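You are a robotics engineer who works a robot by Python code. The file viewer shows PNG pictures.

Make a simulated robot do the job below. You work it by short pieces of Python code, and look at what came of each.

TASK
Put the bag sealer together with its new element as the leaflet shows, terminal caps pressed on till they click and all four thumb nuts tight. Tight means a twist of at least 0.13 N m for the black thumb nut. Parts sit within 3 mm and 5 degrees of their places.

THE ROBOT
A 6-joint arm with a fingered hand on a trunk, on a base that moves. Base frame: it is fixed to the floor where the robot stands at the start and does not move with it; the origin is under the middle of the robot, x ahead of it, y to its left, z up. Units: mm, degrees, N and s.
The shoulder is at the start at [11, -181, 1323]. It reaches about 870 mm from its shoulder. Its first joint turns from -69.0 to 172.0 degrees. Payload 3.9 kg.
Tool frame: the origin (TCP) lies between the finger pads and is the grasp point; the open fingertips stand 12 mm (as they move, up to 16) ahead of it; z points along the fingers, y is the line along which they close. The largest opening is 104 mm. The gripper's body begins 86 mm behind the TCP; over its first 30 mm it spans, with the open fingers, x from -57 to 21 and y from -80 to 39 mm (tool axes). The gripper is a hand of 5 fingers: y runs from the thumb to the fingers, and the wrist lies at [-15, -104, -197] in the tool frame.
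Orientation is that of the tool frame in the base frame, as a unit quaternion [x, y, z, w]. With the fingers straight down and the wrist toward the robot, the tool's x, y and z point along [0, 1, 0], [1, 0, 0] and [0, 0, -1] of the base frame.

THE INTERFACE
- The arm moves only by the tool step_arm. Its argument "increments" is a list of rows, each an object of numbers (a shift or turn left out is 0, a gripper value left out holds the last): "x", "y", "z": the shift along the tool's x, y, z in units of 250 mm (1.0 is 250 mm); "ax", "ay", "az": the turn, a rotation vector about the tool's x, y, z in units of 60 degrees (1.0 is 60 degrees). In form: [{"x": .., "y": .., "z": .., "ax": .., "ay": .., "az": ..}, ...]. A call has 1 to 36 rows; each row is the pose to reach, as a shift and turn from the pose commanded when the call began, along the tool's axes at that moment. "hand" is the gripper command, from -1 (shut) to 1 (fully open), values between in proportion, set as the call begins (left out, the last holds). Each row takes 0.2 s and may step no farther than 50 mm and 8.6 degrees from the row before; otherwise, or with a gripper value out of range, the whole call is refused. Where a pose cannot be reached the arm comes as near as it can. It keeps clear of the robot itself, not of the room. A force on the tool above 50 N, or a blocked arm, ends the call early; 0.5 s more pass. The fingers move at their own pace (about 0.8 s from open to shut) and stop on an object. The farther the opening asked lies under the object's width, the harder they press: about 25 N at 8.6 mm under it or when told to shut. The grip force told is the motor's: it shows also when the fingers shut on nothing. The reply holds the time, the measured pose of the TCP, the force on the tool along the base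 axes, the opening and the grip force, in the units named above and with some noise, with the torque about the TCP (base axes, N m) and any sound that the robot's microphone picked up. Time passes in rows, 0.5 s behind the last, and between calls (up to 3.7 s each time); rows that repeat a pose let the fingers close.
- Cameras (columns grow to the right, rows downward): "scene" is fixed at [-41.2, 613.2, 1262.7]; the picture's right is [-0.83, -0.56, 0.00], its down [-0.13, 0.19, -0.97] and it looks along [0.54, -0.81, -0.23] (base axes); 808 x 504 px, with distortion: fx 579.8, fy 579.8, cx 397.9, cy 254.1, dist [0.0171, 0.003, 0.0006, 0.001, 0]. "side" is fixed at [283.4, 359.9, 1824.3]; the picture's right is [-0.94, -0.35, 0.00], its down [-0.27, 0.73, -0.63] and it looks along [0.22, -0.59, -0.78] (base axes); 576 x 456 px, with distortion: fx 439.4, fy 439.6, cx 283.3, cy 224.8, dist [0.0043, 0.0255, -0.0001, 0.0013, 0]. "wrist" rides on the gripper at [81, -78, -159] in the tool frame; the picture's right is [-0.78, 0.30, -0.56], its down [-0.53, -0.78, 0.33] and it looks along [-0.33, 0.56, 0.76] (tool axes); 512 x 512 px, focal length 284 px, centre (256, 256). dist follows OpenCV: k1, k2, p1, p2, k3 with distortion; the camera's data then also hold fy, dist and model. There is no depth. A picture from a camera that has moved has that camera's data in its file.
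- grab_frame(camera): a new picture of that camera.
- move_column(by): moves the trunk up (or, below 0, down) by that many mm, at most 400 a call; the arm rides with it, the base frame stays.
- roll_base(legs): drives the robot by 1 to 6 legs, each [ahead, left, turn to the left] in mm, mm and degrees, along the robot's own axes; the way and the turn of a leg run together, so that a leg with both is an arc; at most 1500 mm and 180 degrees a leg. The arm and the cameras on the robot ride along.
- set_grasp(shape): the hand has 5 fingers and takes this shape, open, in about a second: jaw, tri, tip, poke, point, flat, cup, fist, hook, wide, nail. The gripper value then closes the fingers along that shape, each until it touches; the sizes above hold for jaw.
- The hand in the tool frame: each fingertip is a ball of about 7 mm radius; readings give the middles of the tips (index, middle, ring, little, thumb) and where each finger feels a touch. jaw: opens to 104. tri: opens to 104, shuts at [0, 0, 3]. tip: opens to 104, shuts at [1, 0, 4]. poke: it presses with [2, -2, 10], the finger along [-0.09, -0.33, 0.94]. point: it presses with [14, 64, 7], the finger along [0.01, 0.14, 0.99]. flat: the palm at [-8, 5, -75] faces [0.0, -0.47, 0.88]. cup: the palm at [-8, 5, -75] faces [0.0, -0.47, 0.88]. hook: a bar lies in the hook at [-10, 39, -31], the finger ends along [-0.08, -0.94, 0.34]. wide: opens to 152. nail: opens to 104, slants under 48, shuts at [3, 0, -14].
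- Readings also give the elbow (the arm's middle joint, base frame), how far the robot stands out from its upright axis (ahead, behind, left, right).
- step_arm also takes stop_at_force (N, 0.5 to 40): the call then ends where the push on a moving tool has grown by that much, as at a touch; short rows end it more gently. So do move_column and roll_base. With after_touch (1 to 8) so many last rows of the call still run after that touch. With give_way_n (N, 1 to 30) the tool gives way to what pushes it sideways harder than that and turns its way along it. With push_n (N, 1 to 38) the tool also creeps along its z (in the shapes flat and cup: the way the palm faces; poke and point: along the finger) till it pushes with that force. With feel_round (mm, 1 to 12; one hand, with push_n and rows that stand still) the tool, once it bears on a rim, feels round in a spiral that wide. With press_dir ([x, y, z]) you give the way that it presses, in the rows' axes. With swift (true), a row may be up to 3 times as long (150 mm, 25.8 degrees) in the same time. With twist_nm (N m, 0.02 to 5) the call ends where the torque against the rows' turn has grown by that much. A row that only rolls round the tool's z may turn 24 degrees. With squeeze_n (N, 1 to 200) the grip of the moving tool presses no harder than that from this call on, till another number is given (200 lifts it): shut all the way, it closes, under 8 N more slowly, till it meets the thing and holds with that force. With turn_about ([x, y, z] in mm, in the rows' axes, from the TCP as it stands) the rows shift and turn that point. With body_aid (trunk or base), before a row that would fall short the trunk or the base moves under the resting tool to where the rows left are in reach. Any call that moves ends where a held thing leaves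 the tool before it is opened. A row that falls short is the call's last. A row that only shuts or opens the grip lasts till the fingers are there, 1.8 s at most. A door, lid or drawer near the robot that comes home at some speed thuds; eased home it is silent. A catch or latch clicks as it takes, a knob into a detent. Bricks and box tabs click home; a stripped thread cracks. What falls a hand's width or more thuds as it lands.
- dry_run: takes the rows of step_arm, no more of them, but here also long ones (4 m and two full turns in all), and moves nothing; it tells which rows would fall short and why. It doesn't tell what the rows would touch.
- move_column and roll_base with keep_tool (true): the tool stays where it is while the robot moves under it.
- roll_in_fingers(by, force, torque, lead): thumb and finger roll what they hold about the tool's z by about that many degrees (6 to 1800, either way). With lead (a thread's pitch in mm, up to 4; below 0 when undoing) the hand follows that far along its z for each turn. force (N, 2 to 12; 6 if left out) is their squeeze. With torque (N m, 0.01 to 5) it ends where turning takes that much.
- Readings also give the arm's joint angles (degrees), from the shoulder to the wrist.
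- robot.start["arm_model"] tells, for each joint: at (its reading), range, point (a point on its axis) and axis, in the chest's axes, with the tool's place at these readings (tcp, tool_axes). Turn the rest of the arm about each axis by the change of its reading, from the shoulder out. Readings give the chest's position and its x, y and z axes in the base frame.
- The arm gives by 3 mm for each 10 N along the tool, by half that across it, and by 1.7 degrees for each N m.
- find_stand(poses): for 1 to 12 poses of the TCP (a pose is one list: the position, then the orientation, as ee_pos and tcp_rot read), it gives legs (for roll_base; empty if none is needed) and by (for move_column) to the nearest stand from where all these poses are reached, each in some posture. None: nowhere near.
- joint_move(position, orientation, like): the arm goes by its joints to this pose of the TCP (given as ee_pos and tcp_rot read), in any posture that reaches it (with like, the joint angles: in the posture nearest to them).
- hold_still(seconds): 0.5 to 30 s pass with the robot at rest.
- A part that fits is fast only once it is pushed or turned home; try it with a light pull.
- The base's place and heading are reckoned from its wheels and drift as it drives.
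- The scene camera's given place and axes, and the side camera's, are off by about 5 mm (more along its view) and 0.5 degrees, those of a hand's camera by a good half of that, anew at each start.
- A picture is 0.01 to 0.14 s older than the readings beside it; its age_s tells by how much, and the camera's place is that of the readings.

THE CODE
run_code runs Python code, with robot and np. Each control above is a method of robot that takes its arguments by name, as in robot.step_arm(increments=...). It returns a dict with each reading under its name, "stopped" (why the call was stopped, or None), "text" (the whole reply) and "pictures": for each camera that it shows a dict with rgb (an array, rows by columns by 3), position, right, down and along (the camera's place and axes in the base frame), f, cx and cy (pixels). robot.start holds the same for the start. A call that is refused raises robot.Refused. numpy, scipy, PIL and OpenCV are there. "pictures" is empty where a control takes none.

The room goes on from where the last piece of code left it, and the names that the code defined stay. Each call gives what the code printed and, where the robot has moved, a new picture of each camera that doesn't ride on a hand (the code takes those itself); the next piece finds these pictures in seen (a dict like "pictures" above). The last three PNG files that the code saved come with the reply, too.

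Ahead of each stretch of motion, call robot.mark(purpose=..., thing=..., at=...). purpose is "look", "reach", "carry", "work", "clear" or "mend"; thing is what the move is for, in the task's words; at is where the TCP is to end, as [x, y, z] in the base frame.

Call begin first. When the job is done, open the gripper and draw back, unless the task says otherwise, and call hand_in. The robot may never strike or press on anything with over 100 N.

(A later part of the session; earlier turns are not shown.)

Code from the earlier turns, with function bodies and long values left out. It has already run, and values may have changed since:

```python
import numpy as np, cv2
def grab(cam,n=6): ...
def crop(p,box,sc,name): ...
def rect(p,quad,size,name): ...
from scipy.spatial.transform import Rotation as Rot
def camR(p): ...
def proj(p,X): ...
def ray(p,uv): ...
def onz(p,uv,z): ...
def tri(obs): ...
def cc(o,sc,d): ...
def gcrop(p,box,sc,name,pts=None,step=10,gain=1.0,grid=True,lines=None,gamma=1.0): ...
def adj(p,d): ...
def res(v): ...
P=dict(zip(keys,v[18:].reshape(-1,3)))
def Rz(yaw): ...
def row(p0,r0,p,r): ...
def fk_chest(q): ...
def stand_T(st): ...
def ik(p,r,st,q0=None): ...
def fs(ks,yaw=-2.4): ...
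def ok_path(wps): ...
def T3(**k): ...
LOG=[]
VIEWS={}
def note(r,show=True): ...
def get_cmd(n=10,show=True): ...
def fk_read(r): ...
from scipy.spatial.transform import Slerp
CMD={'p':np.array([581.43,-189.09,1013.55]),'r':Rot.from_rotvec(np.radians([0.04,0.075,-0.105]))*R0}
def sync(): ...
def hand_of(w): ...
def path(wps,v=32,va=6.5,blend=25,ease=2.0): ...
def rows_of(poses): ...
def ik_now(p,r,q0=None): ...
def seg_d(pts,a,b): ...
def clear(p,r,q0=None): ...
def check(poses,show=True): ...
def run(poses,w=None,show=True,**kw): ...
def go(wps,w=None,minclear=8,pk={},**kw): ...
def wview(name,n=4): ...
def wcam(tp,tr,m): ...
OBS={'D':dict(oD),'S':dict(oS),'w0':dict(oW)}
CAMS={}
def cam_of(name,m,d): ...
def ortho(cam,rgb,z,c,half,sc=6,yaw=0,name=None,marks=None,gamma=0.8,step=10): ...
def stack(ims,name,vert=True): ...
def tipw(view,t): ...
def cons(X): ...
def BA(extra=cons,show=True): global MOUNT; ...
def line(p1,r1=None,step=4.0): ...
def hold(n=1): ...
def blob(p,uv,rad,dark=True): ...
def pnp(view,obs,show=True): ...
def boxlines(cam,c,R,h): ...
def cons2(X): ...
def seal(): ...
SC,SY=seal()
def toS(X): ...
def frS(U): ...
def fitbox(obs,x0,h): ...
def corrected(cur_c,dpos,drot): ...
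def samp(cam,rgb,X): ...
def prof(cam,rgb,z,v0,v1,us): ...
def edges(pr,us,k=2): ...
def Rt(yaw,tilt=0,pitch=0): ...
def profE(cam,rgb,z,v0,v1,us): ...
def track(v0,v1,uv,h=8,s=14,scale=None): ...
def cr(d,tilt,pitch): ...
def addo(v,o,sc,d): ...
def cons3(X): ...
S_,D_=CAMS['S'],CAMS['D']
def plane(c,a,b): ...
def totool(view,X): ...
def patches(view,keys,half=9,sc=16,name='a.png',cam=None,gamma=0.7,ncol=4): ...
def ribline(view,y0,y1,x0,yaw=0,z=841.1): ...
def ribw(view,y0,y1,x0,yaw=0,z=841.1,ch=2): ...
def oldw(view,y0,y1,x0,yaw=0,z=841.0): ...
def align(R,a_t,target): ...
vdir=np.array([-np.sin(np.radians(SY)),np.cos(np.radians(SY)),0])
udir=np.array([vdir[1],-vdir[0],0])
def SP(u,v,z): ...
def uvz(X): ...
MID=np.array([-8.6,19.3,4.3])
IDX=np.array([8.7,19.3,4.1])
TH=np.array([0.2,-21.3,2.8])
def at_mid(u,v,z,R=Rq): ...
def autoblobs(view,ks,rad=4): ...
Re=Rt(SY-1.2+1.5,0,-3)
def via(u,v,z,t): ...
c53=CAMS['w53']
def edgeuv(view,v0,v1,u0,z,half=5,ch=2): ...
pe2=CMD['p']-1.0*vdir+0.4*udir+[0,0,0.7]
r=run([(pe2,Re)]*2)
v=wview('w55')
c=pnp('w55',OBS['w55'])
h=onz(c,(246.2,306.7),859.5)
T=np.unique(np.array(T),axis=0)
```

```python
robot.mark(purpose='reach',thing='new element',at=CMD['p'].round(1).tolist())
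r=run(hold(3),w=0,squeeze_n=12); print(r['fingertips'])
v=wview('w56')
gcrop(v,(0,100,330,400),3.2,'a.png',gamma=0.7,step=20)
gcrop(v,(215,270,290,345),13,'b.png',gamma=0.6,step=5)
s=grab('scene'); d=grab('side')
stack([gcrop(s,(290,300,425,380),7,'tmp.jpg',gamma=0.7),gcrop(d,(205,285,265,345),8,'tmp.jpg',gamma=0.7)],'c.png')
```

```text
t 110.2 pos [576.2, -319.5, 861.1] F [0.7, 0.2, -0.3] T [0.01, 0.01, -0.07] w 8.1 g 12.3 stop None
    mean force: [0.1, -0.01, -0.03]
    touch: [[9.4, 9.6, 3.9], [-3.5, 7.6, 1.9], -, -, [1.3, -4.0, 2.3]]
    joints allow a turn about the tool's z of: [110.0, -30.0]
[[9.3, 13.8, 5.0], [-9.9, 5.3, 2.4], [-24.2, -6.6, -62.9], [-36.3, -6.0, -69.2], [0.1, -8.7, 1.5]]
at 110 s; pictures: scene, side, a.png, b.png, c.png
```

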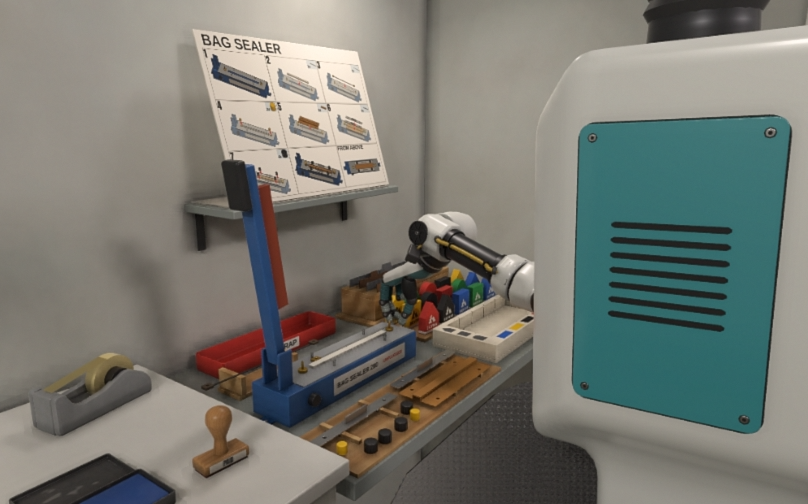

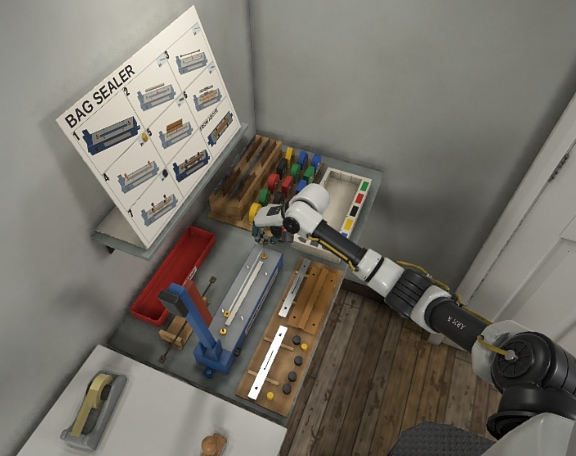

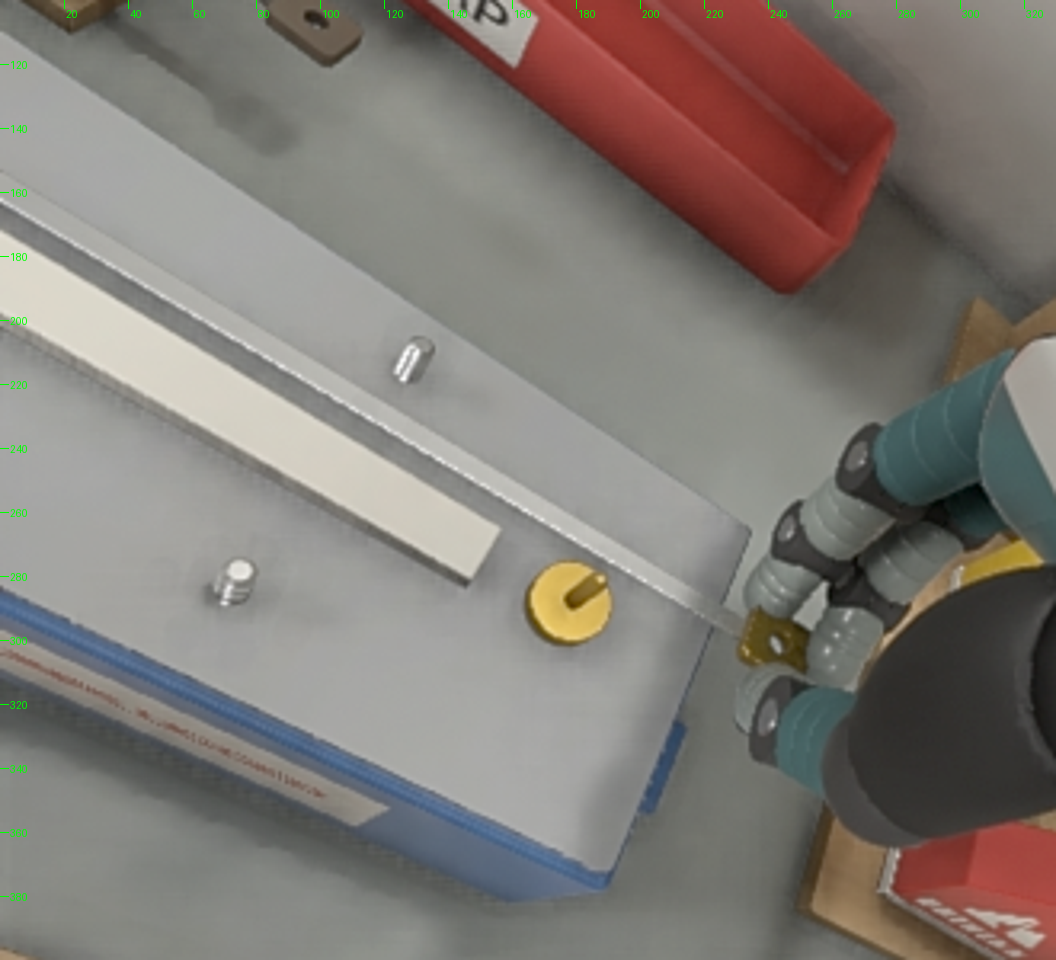

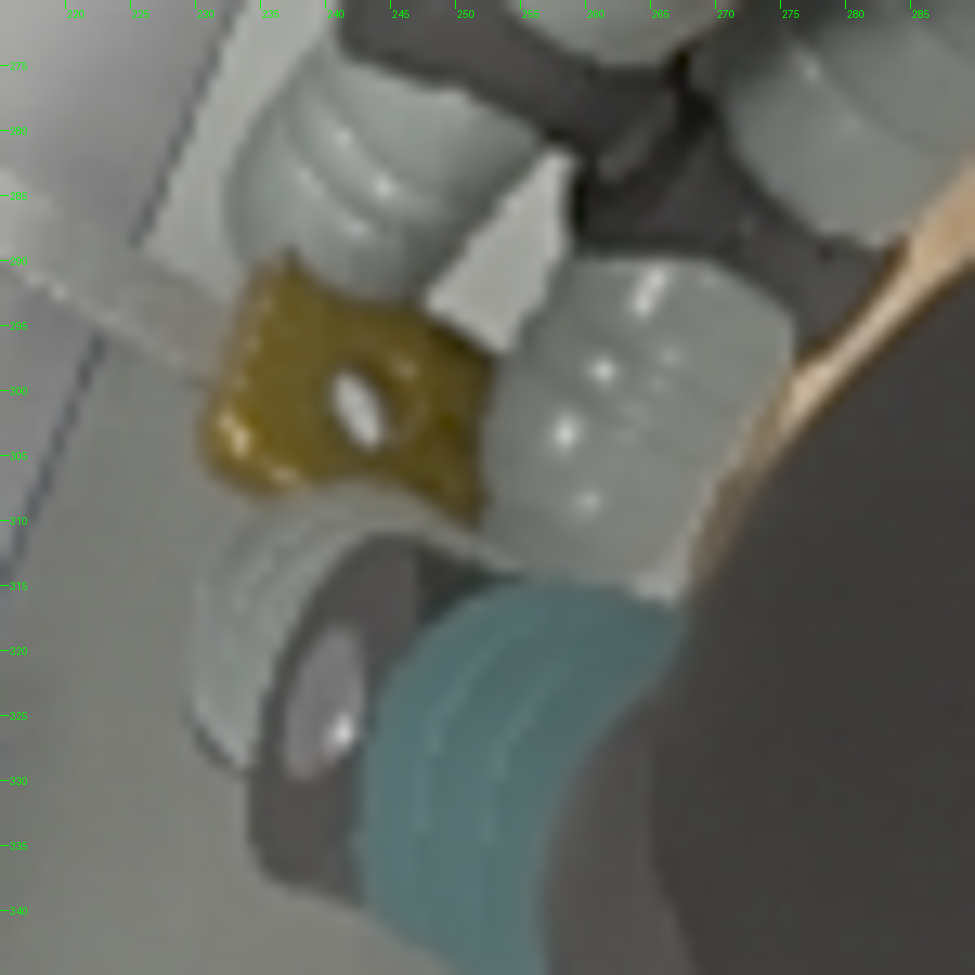

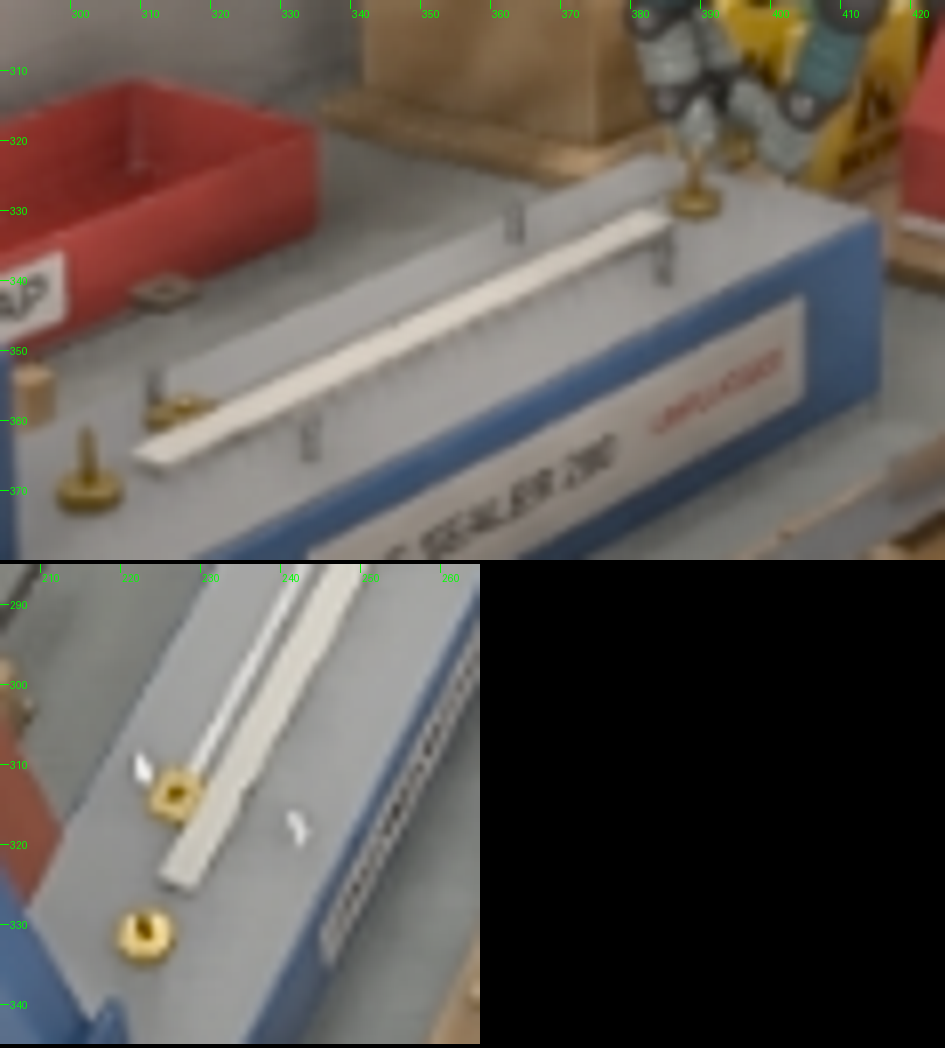

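```python
p0=CMD['p'].copy(); r0=CMD['r']; GE=np.array([4.3,2.8,3.0]); cur=p0+r0.apply(GE)
poses=[corrected(cur,[0,0,z],a*udir) for z,a in ((1.5,0.2),(5,0.7),(10,1.3),(15,1.8),(19,2.0))]
robot.mark(purpose='carry',thing='new element',at=poses[-1][0].round(1).tolist())
r=run(poses); print(r['fingertips'])
v=wview('w57')
gcrop(v,(0,100,330,400),3.2,'a.png',gamma=0.7,step=20)
gcrop(v,(215,270,290,345),13,'b.png',gamma=0.6,step=5)
s=grab('scene'); d=grab('side')
stack([gcrop(s,(290,300,425,380),7,'tmp.jpg',gamma=0.7),gcrop(d,(205,285,265,345),8,'tmp.jpg',gamma=0.7)],'c.png')
```

```text
t 111.9 pos [573.8, -318.7, 881.2] F [0.7, 0.2, 0.3] T [-0.05, -0.03, -0.12] w 7.5 g 12.0 stop None
    touch: [[9.4, 9.4, 3.6], [-3.7, 7.9, 2.1], -, -, [0.5, -5.1, 1.7]]
    joints allow a turn about the tool's z of: [110.0, -30.0]
[[9.1, 13.0, 4.6], [-9.9, 5.3, 2.4], [-25.5, -4.0, -66.8], [-37.0, -5.0, -70.4], [0.1, -8.7, 1.5]]
at 112 s; pictures: scene, side, a.png, b.png, c.png
```

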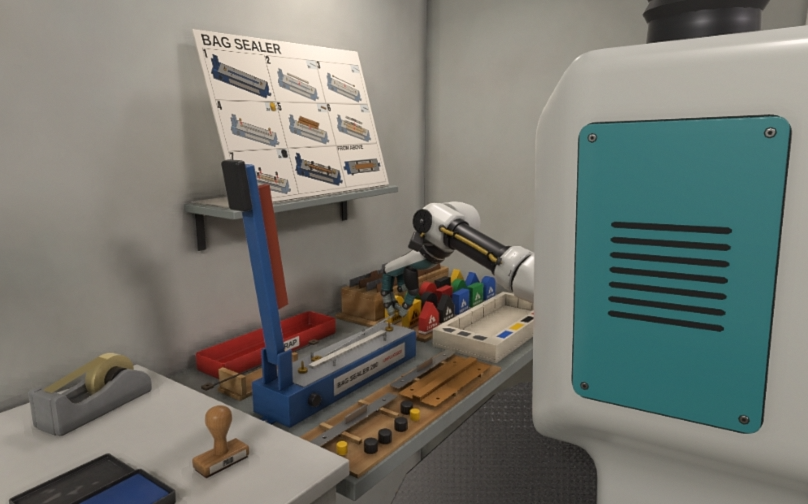

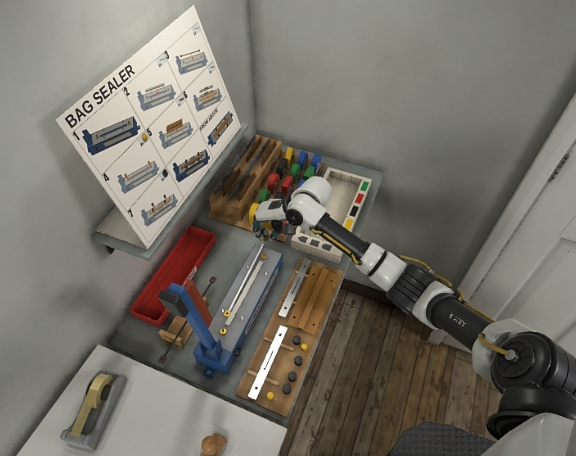

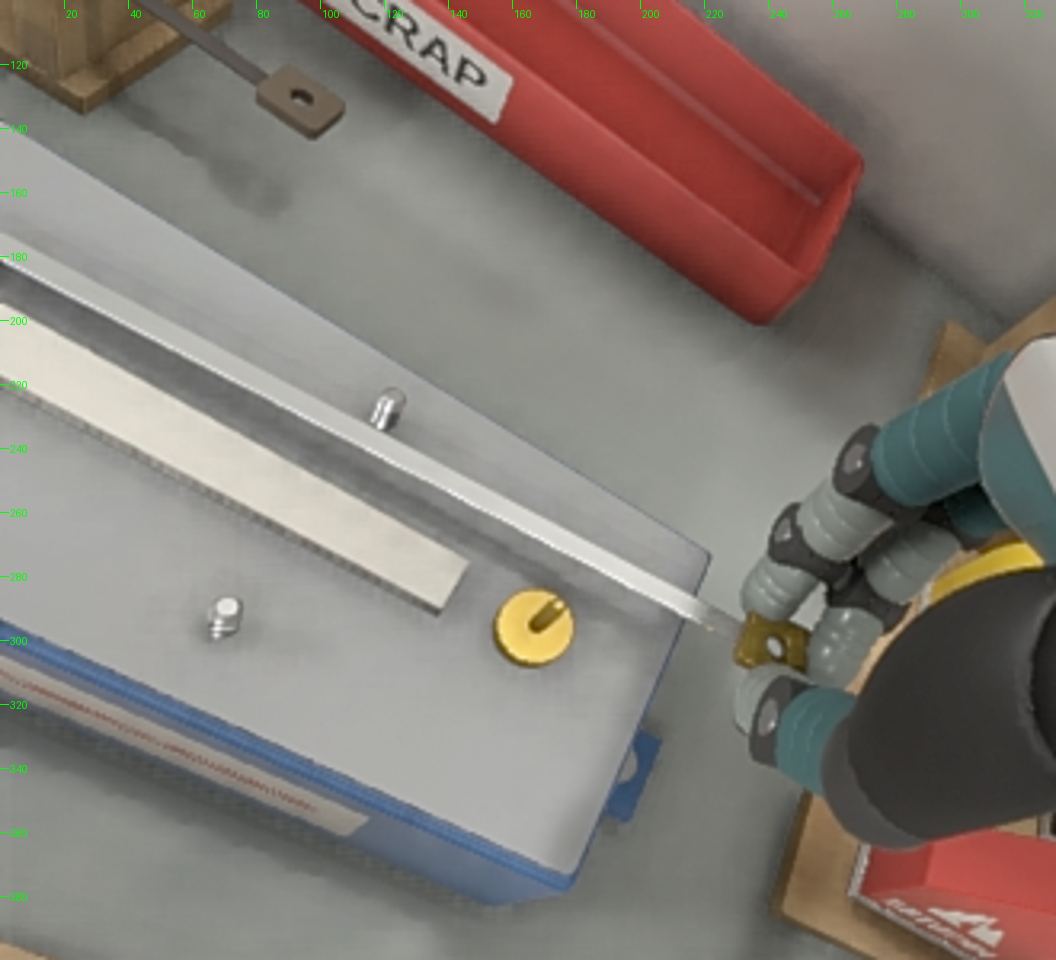

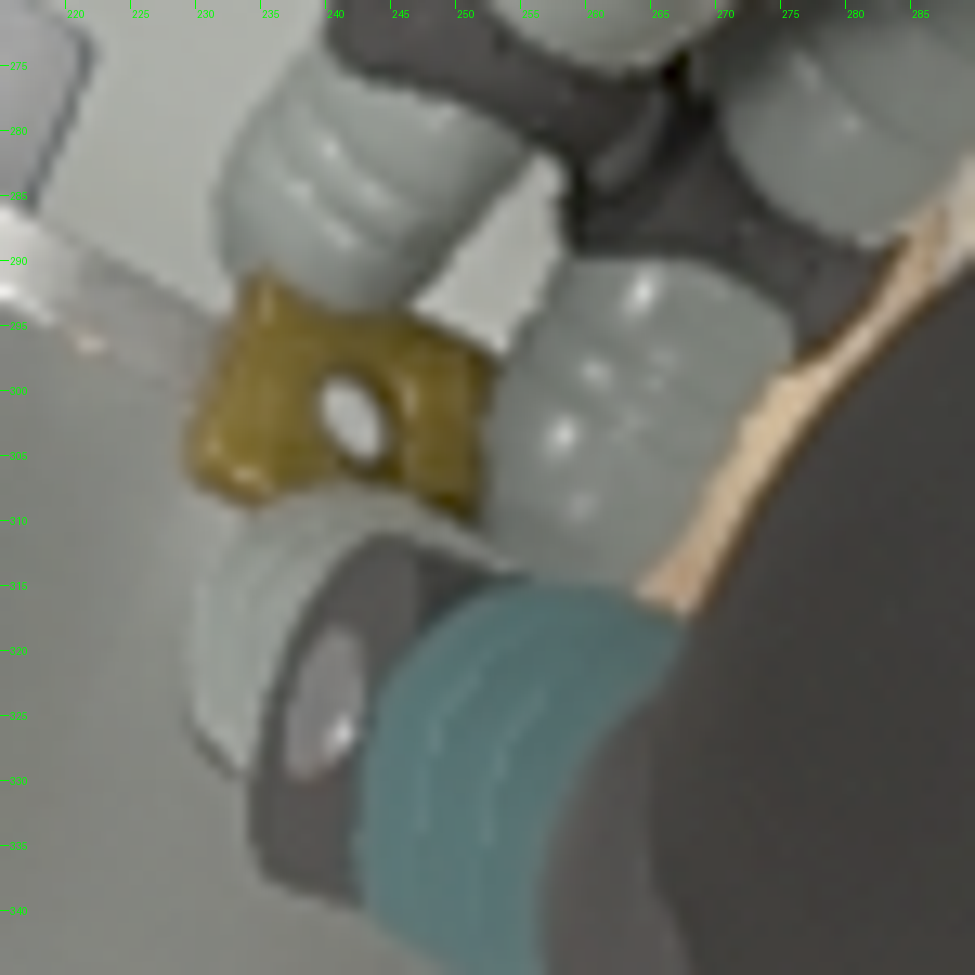

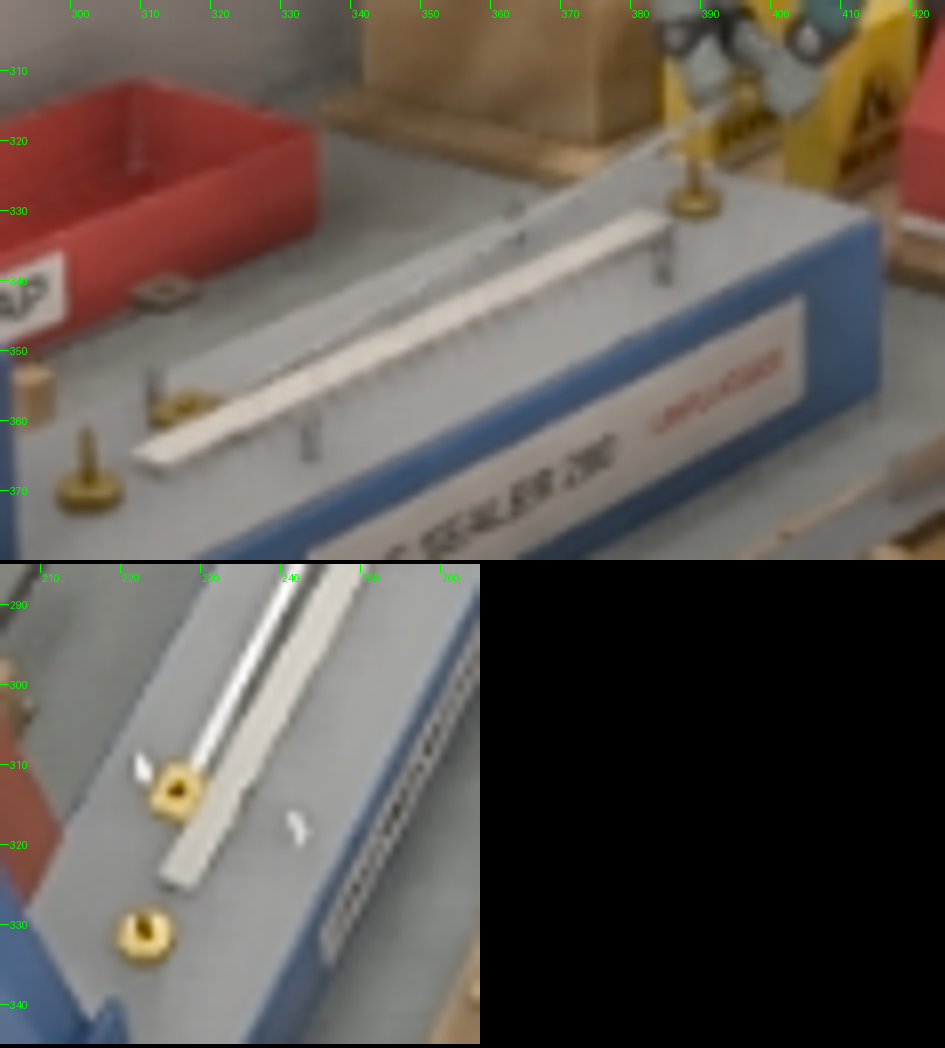

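```python
cur=CMD['p']+CMD['r'].apply(GE)
poses=[corrected(cur,np.array([0,0,z])+dv*vdir+du*udir,a*udir) for z,a,dv,du in ((-3,-0.4,-2,0),(-9,-1.0,-5,-0.5),(-15,-1.6,-7.5,-1),(-18,-2.0,-8.3,-1),(-19,-2.0,-8.5,-1))]
robot.mark(purpose='mend',thing='new element',at=poses[-1][0].round(1).tolist())
r=run(poses)
r=run(hold(2),w=23); print(r['fingertips'])
v=wview('w58')
gcrop(v,(0,100,330,400),3.2,'b.png',gamma=0.7,step=20)
patches('w58',['sFB','sFF','tB','tBtop','spFB','b1F'],ncol=3)
s=grab('scene'); d=grab('side')
stack([gcrop(v,(220,280,270,330),12,'tmp.jpg',gamma=0.6,step=5),gcrop(d,(205,285,265,345),10,'tmp.jpg',gamma=0.7)],'c.png',vert=False)
```

```text
t 113.2 pos [572.9, -325.7, 862.5] F [0.3, 0.9, -0.8] T [-0.03, -0.02, -0.11] w 7.1 g 11.7 stop None
    touch: [[8.9, 9.1, 4.0], [-3.6, 8.7, 2.6], -, -, [0.7, -4.5, 3.0]]
    joints allow a turn about the tool's z of: [110.0, -30.0]
t 114.7 pos [572.7, -325.6, 862.8] F [0.6, 0.6, 1.5] T [0.02, -0.01, -0.02] w 22.1 g 0.1 stop None
    mean force: [0.2, -0.09, 0.05]
    joints allow a turn about the tool's z of: [110.0, -30.0]
[[9.0, 18.6, 3.9], [-7.5, 18.6, 4.0], [-25.8, -7.6, -55.9], [-35.9, -8.2, -61.6], [-0.6, -19.4, 2.8]]
at 115 s; pictures: scene, side, b.png, a.png, c.png
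```

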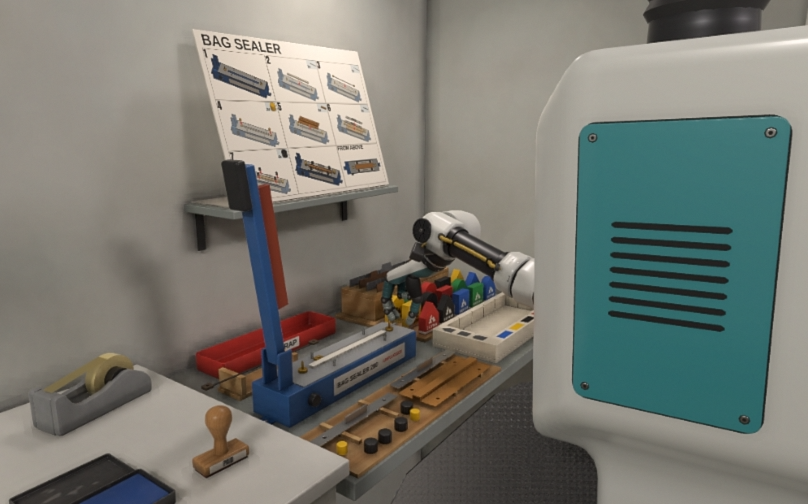

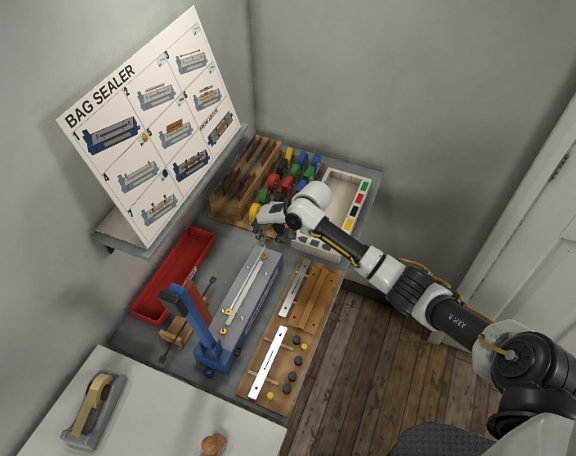

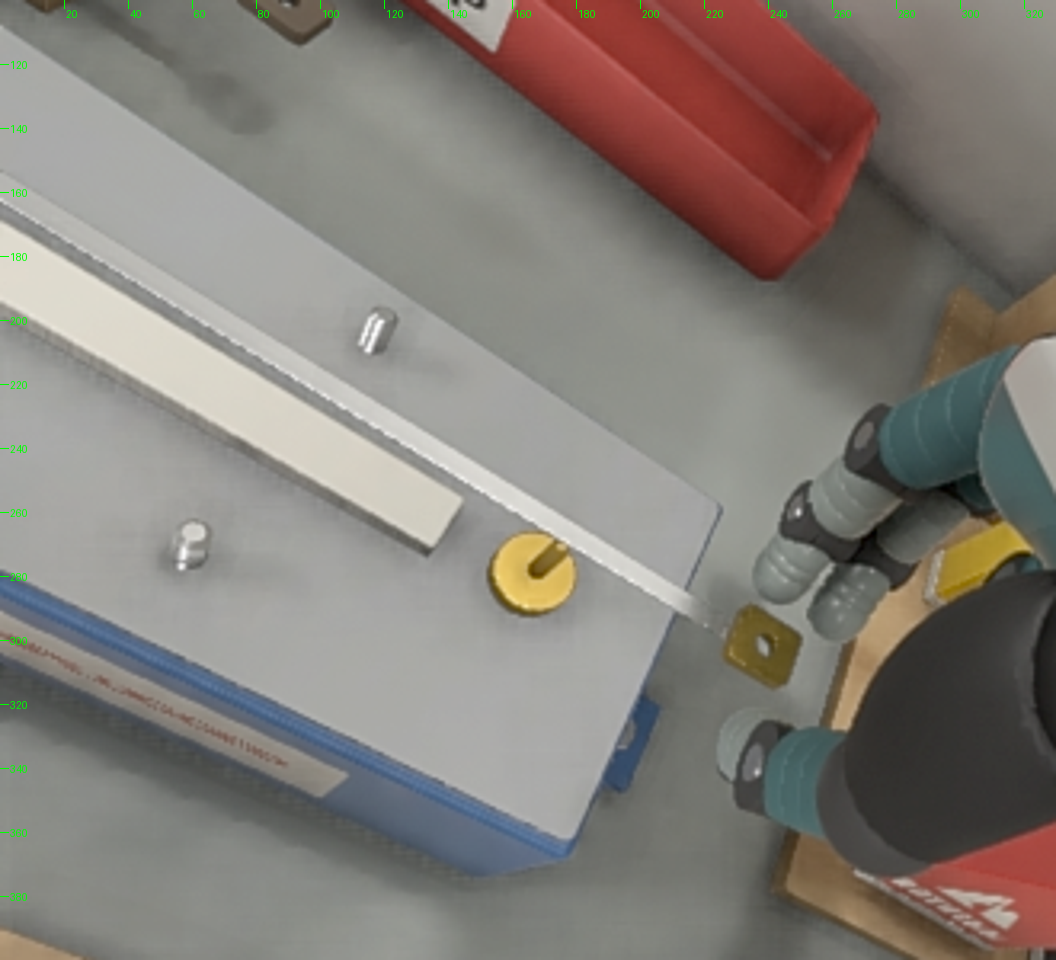

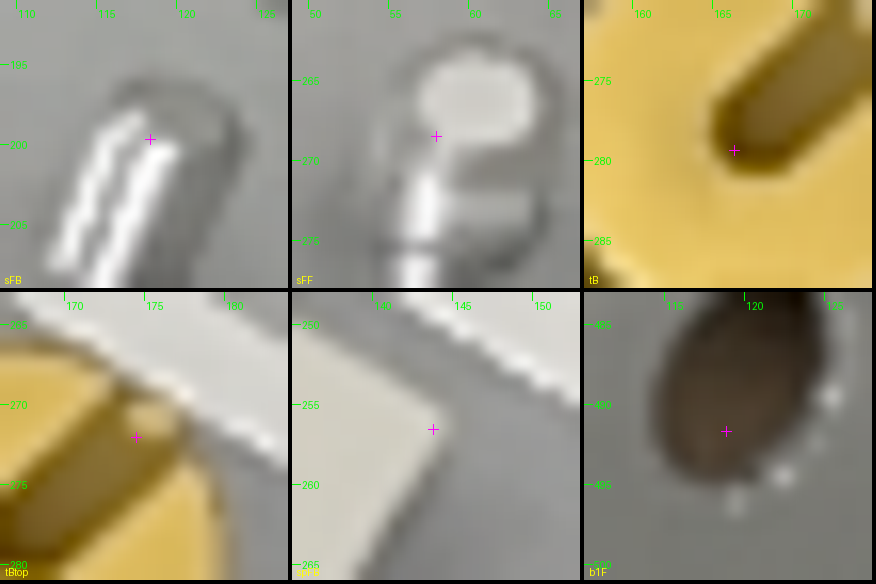

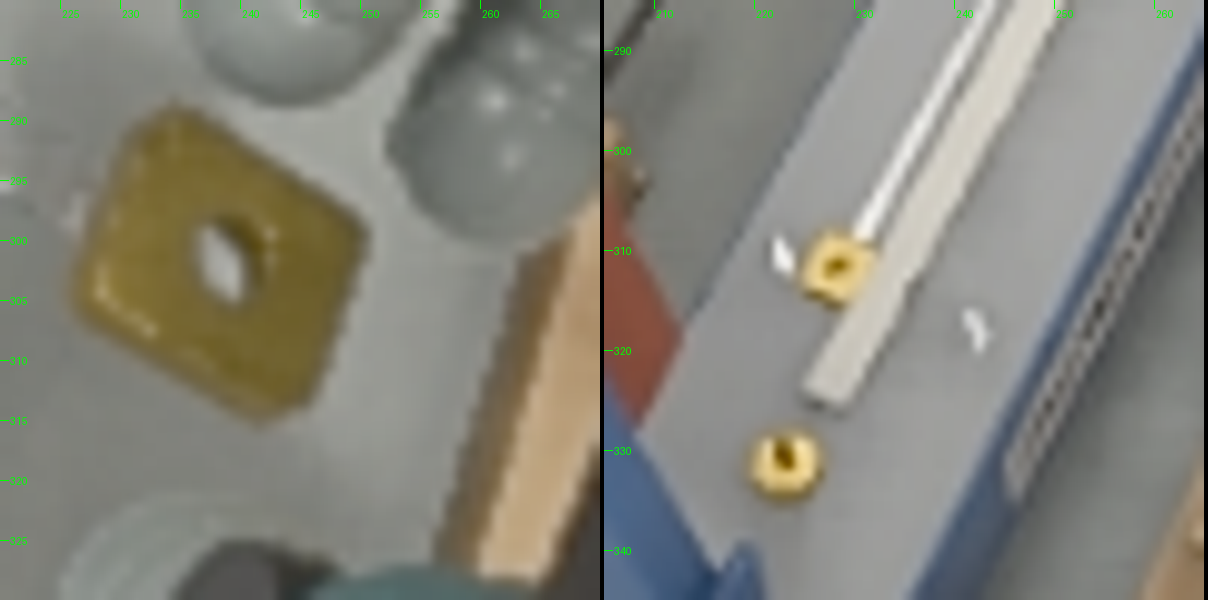

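```python
OBS['w58']=dict(sFB=np.array([119.9,199.0]),sFF=np.array([60.5,266.3]),tB=np.array([168.0,277.8]),tBtop=np.array([175.2,271.3]),spFB=np.array([145.0,255.9]),b1F=np.array([119.7,488.5]))
c=pnp('w58',OBS['w58'])
h=onz(c,(239.3,301.7),859.5); print('hole',uvz(h),'centre in tool',totool('w58',h-[0,0,1.65]).round(2))
print('near',uvz(onz(D_,(228.4,311.4),859.5)))
print(edgeuv('w58',-110,-95,12,856.8),edgeuv('w58',-60,-40,13,856.8))
```

```text
w58 [-1.2   0.29  0.7  -0.01  0.01  0.16] {'sFB': [0.1, -0.0], 'sFF': [-0.1, 0.5], 'tB': [-0.6, 0.4], 'tBtop': [0.3, -0.5], 'spFB': [0.0, -0.5], 'b1F': [0.1, 0.0]}
hole [  12.85 -169.25  859.5 ] centre in tool [6.07 1.47 5.11]
near [ 13.07  65.99 859.5 ]
(np.float64(12.61), np.float64(4.86)) (np.float64(12.4), np.float64(4.77))
at 115 s; pictures: none, as the robot has not moved
```

```python
Re=Rt(SY,-5,-3); GP=np.array([-4.5,-0.5,3.5]); off=np.array([-0.3,0.0,-0.2])
pe=SP(12.85,-169.25,857.85)-Re.apply(GP)-off
print(CMD['p'],pe,[uvz(pe+off+Re.apply(t)) for t in (IDX,MID,TH)])
robot.mark(purpose='reach',thing='new element',at=pe.round(1).tolist())
p0=CMD['p'].copy(); Rm=Slerp([0,1],Rot.concatenate([CMD['r'],Re]))
r=run([(p0+(pe-p0)*t,Rm(t)) for t in (0.35,0.7,0.92,1.0)])
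v=wview('w59')
patches('w59',['sFB','sFF','tB','tBtop','spFB','b1F'],ncol=3)
gcrop(v,(215,265,285,335),13,'b.png',gamma=0.6,step=5)
```

```text
[ 573.07 -326.98  862.18] [ 574.64 -315.91  861.17] [array([  32.65, -156.06,  857.13]), array([  32.66, -173.31,  858.44]), array([  -7.96, -164.6 ,  857.05])]
t 116.0 pos [573.6, -315.4, 861.8] F [0.0, 0.1, 0.4] T [0.01, 0.01, 0.01] w 22.0 g 0.1 stop None
    joints allow a turn about the tool's z of: [110.0, -40.0]
at 116 s; pictures: scene, side, a.png, b.png
```

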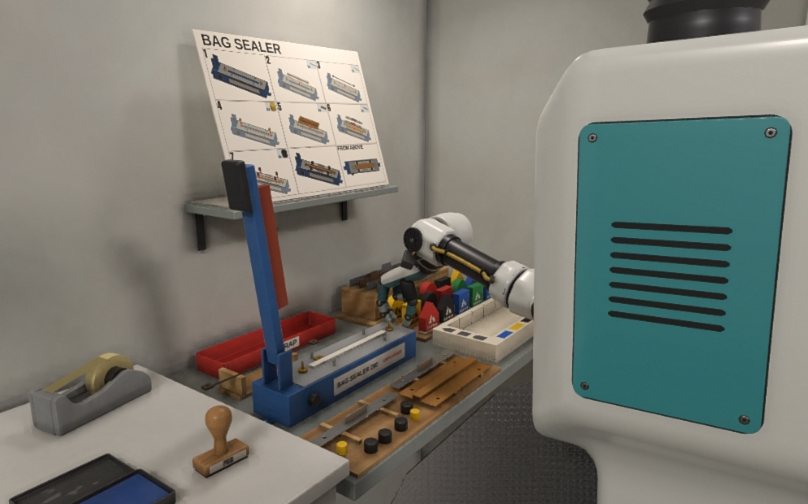

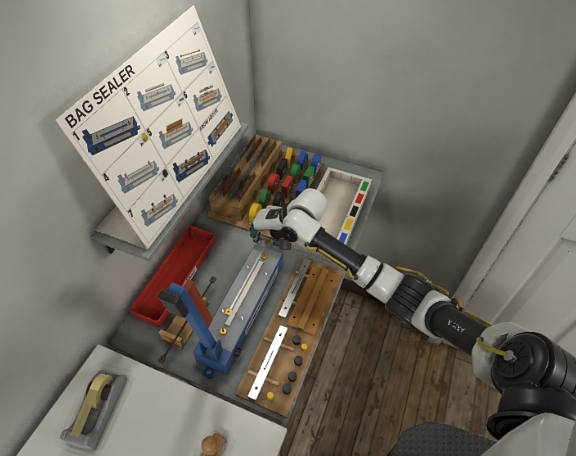

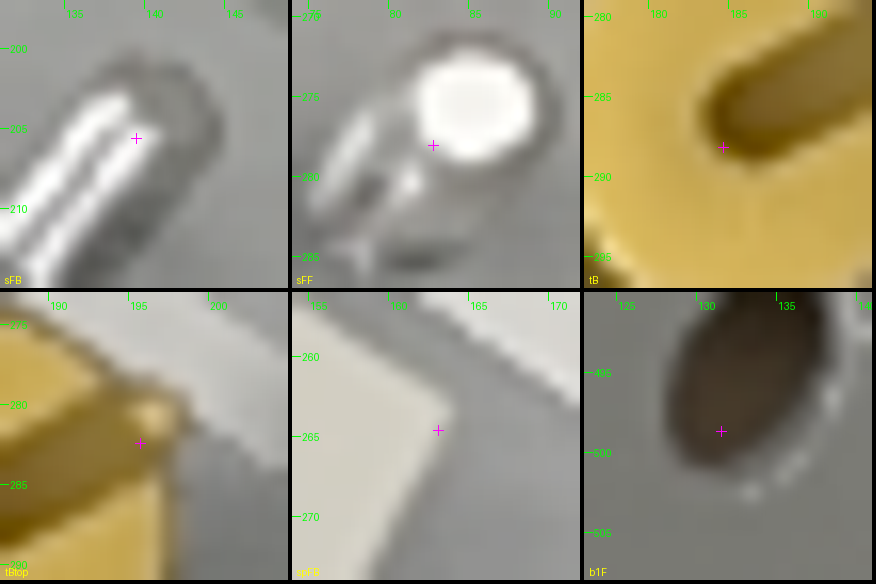

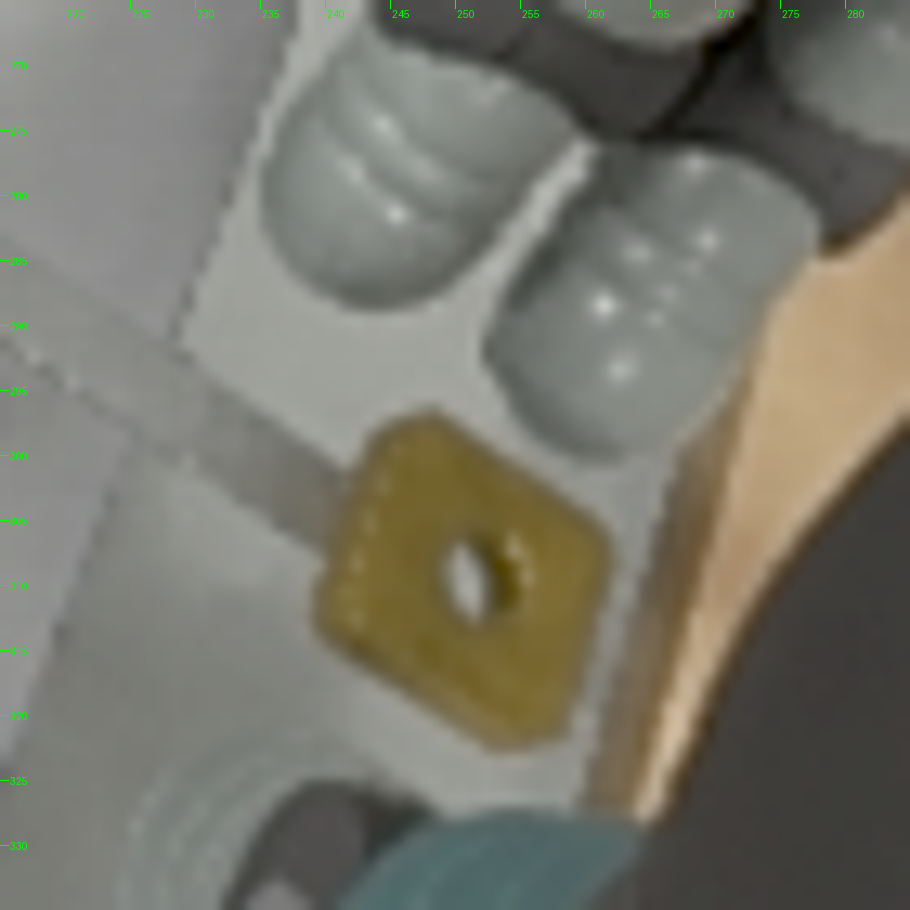

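```python
OBS['w59']=dict(sFB=np.array([141.0,203.7]),sFF=np.array([85.5,275.5]),tB=np.array([186.3,286.0]),tBtop=np.array([196.3,280.8]),spFB=np.array([164.3,263.0]),b1F=np.array([133.2,495.0]))
c=pnp('w59',OBS['w59'])
h=onz(c,(252.3,309.5),859.5); print('hole',uvz(h),'centre in tool',totool('w59',h-[0,0,1.65]).round(2))
print([uvz(tipw('w59',t)) for t in np.array(r['fingertips'])[[0,1,4]]])
```

```text
w59 [-1.6   0.2   0.15 -0.01  0.02  0.01] {'sFB': [0.1, 0.4], 'sFF': [-0.3, 0.1], 'tB': [-0.4, 0.2], 'tBtop': [0.7, -0.4], 'spFB': [0.2, -0.3], 'b1F': [-0.0, 0.0]}
hole [  13.03 -169.51  859.5 ] centre in tool [-4.87  0.97  3.96]
[array([  30.63, -155.61,  857.61]), array([  30.64, -172.05,  858.95]), array([  -7.37, -165.25,  857.57])]
at 116 s; pictures: none, as the robot has not moved
```

```python
pe2=CMD['p']+0.8*udir+[0,0,-0.5]
robot.mark(purpose='reach',thing='new element',at=pe2.round(1).tolist())
r=run([(pe2,Re)])
r=run(hold(3),w=0,squeeze_n=12); print(r['fingertips'])
v=wview('w60')
gcrop(v,(0,100,330,400),3.2,'a.png',gamma=0.7,step=20)
gcrop(v,(215,270,290,345),13,'b.png',gamma=0.6,step=5)
s=grab('scene'); d=grab('side')
stack([gcrop(s,(290,300,425,380),7,'tmp.jpg',gamma=0.7),gcrop(d,(205,285,265,345),8,'tmp.jpg',gamma=0.7)],'c.png')
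```

```text
t 116.5 pos [575.4, -316.1, 860.9] F [0.2, -0.7, 1.1] T [0.0, -0.02, -0.01] w 22.0 g 0.0 stop None
    touch: [[14.5, 17.7, 6.5], -, -, -, -]
    joints allow a turn about the tool's z of: [110.0, -40.0]
t 118.1 pos [575.3, -315.9, 860.6] F [-0.1, -1.8, -0.2] T [-0.03, 0.0, -0.01] w 7.0 g 8.2 stop None
    mean force: [0.18, -1.03, 0.47]
    touch: [[8.1, 4.1, 4.6], [-8.6, 7.0, 4.0], -, -, [0.4, -6.9, 3.2]]
    joints allow a turn about the tool's z of: [110.0, -40.0]
[[7.9, 8.2, 3.6], [-8.7, 11.8, 3.8], [-25.5, -7.1, -58.6], [-36.4, -8.4, -65.0], [-1.1, -12.0, 3.1]]
at 118 s; pictures: scene, side, a.png, b.png, c.png
```

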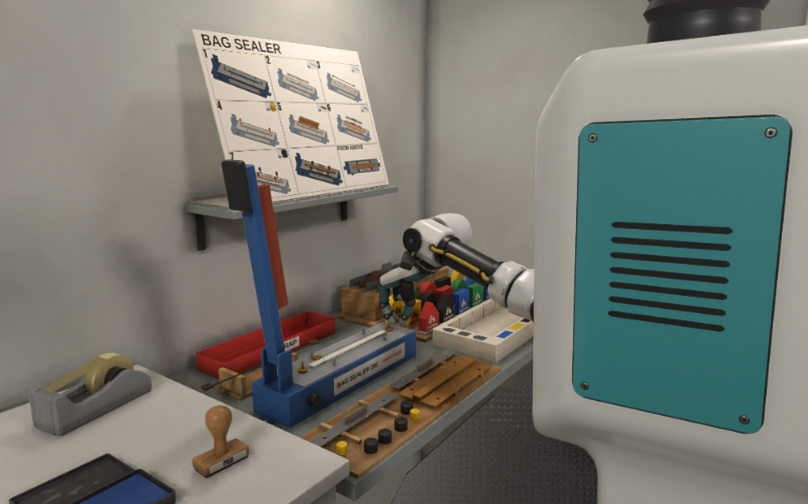

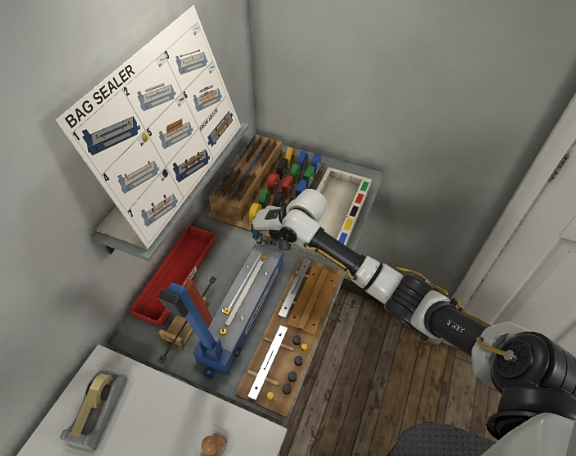

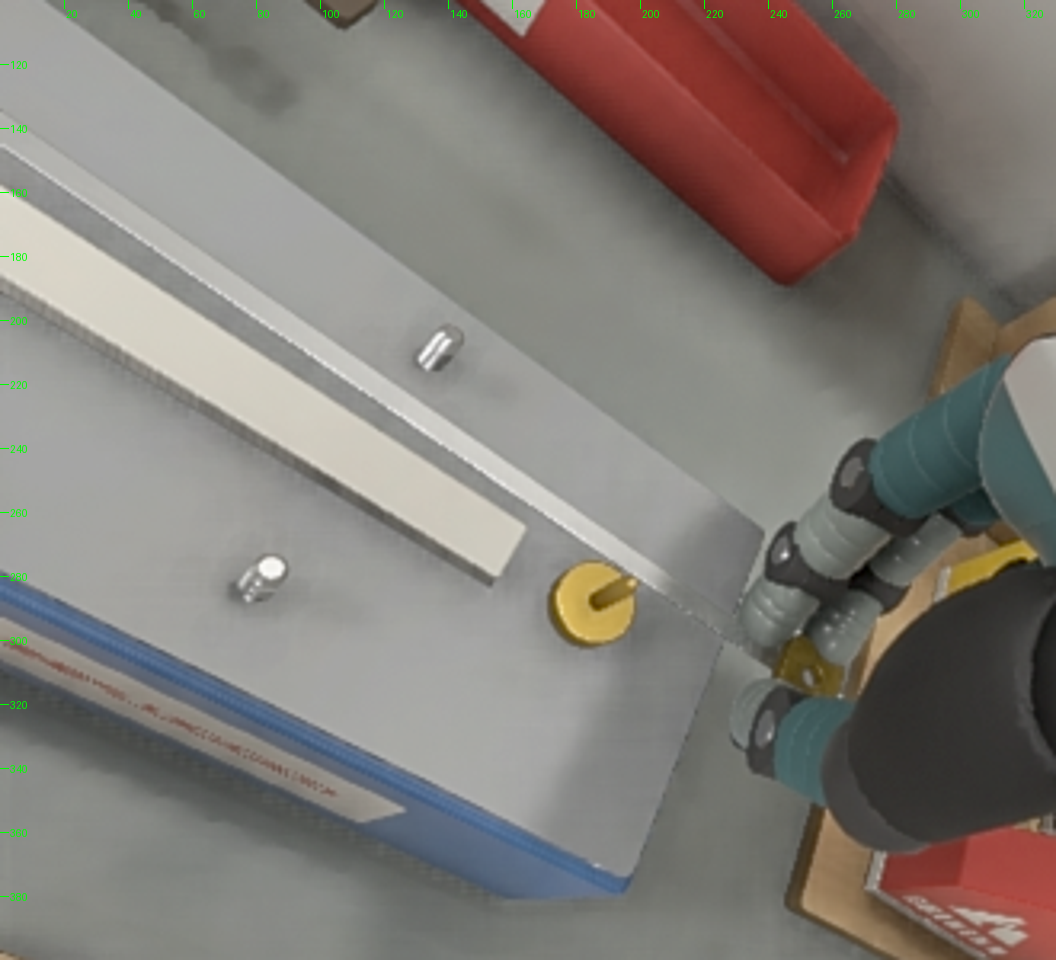

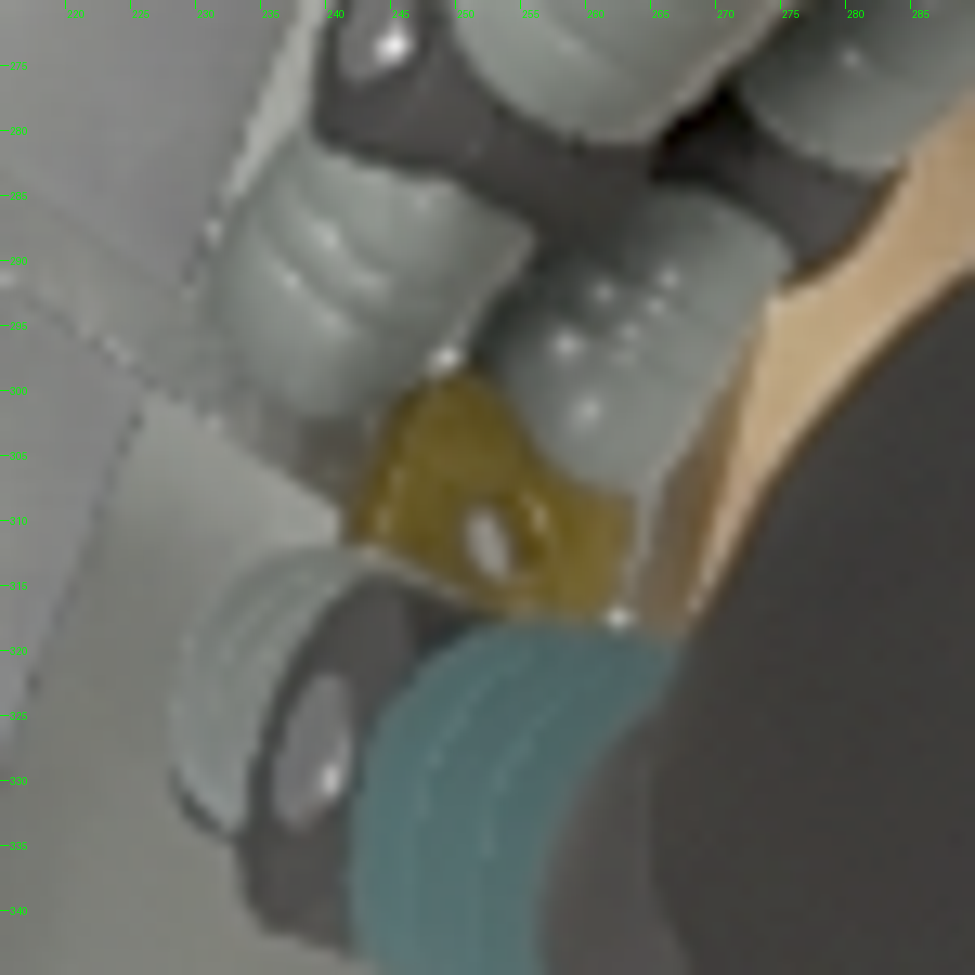

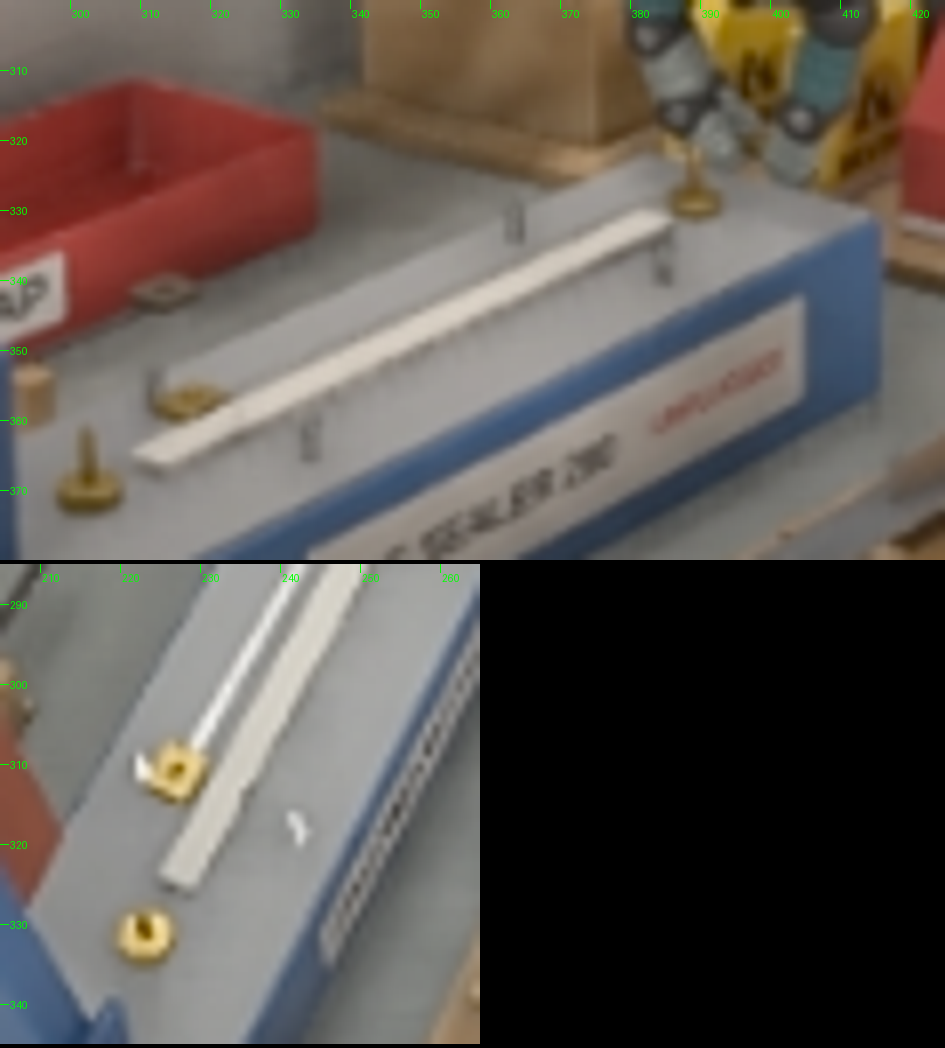

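```python
GE=np.array([-5.8,0.0,3.6]); cur=CMD['p']+CMD['r'].apply(GE)
poses=[corrected(cur,np.array([0,0,z])+dv*vdir,a*udir) for z,a,dv in ((1.5,0.2,-1.2),(5,0.8,-1.2),(10,1.6,-1.2),(16,2.4,-1.2),(21,3.0,-1.2))]
robot.mark(purpose='carry',thing='new element',at=poses[-1][0].round(1).tolist())
r=run(poses); print(r['fingertips'])
v=wview('w61')
gcrop(v,(0,100,330,400),3.2,'a.png',gamma=0.7,step=20)
gcrop(v,(215,270,290,345),13,'b.png',gamma=0.6,step=5)
s=grab('scene'); d=grab('side')
stack([gcrop(s,(290,300,425,380),7,'tmp.jpg',gamma=0.7),gcrop(d,(205,285,265,345),8,'tmp.jpg',gamma=0.7)],'c.png')
```

```text
t 119.5 pos [575.9, -317.6, 883.1] F [-0.1, 0.5, -0.3] T [0.0, 0.02, 0.01] w 7.0 g 8.7 stop None
    touch: [[8.0, 2.7, 4.6], [-9.4, 7.0, 3.6], -, -, [0.5, -7.4, 4.3]]
    joints allow a turn about the tool's z of: [110.0, -40.0]
[[8.0, 6.5, 3.4], [-9.4, 12.1, 4.0], [-25.0, -3.6, -64.5], [-37.6, -5.9, -70.1], [-0.2, -13.0, 2.9]]
at 119 s; pictures: scene, side, a.png, b.png, c.png
```

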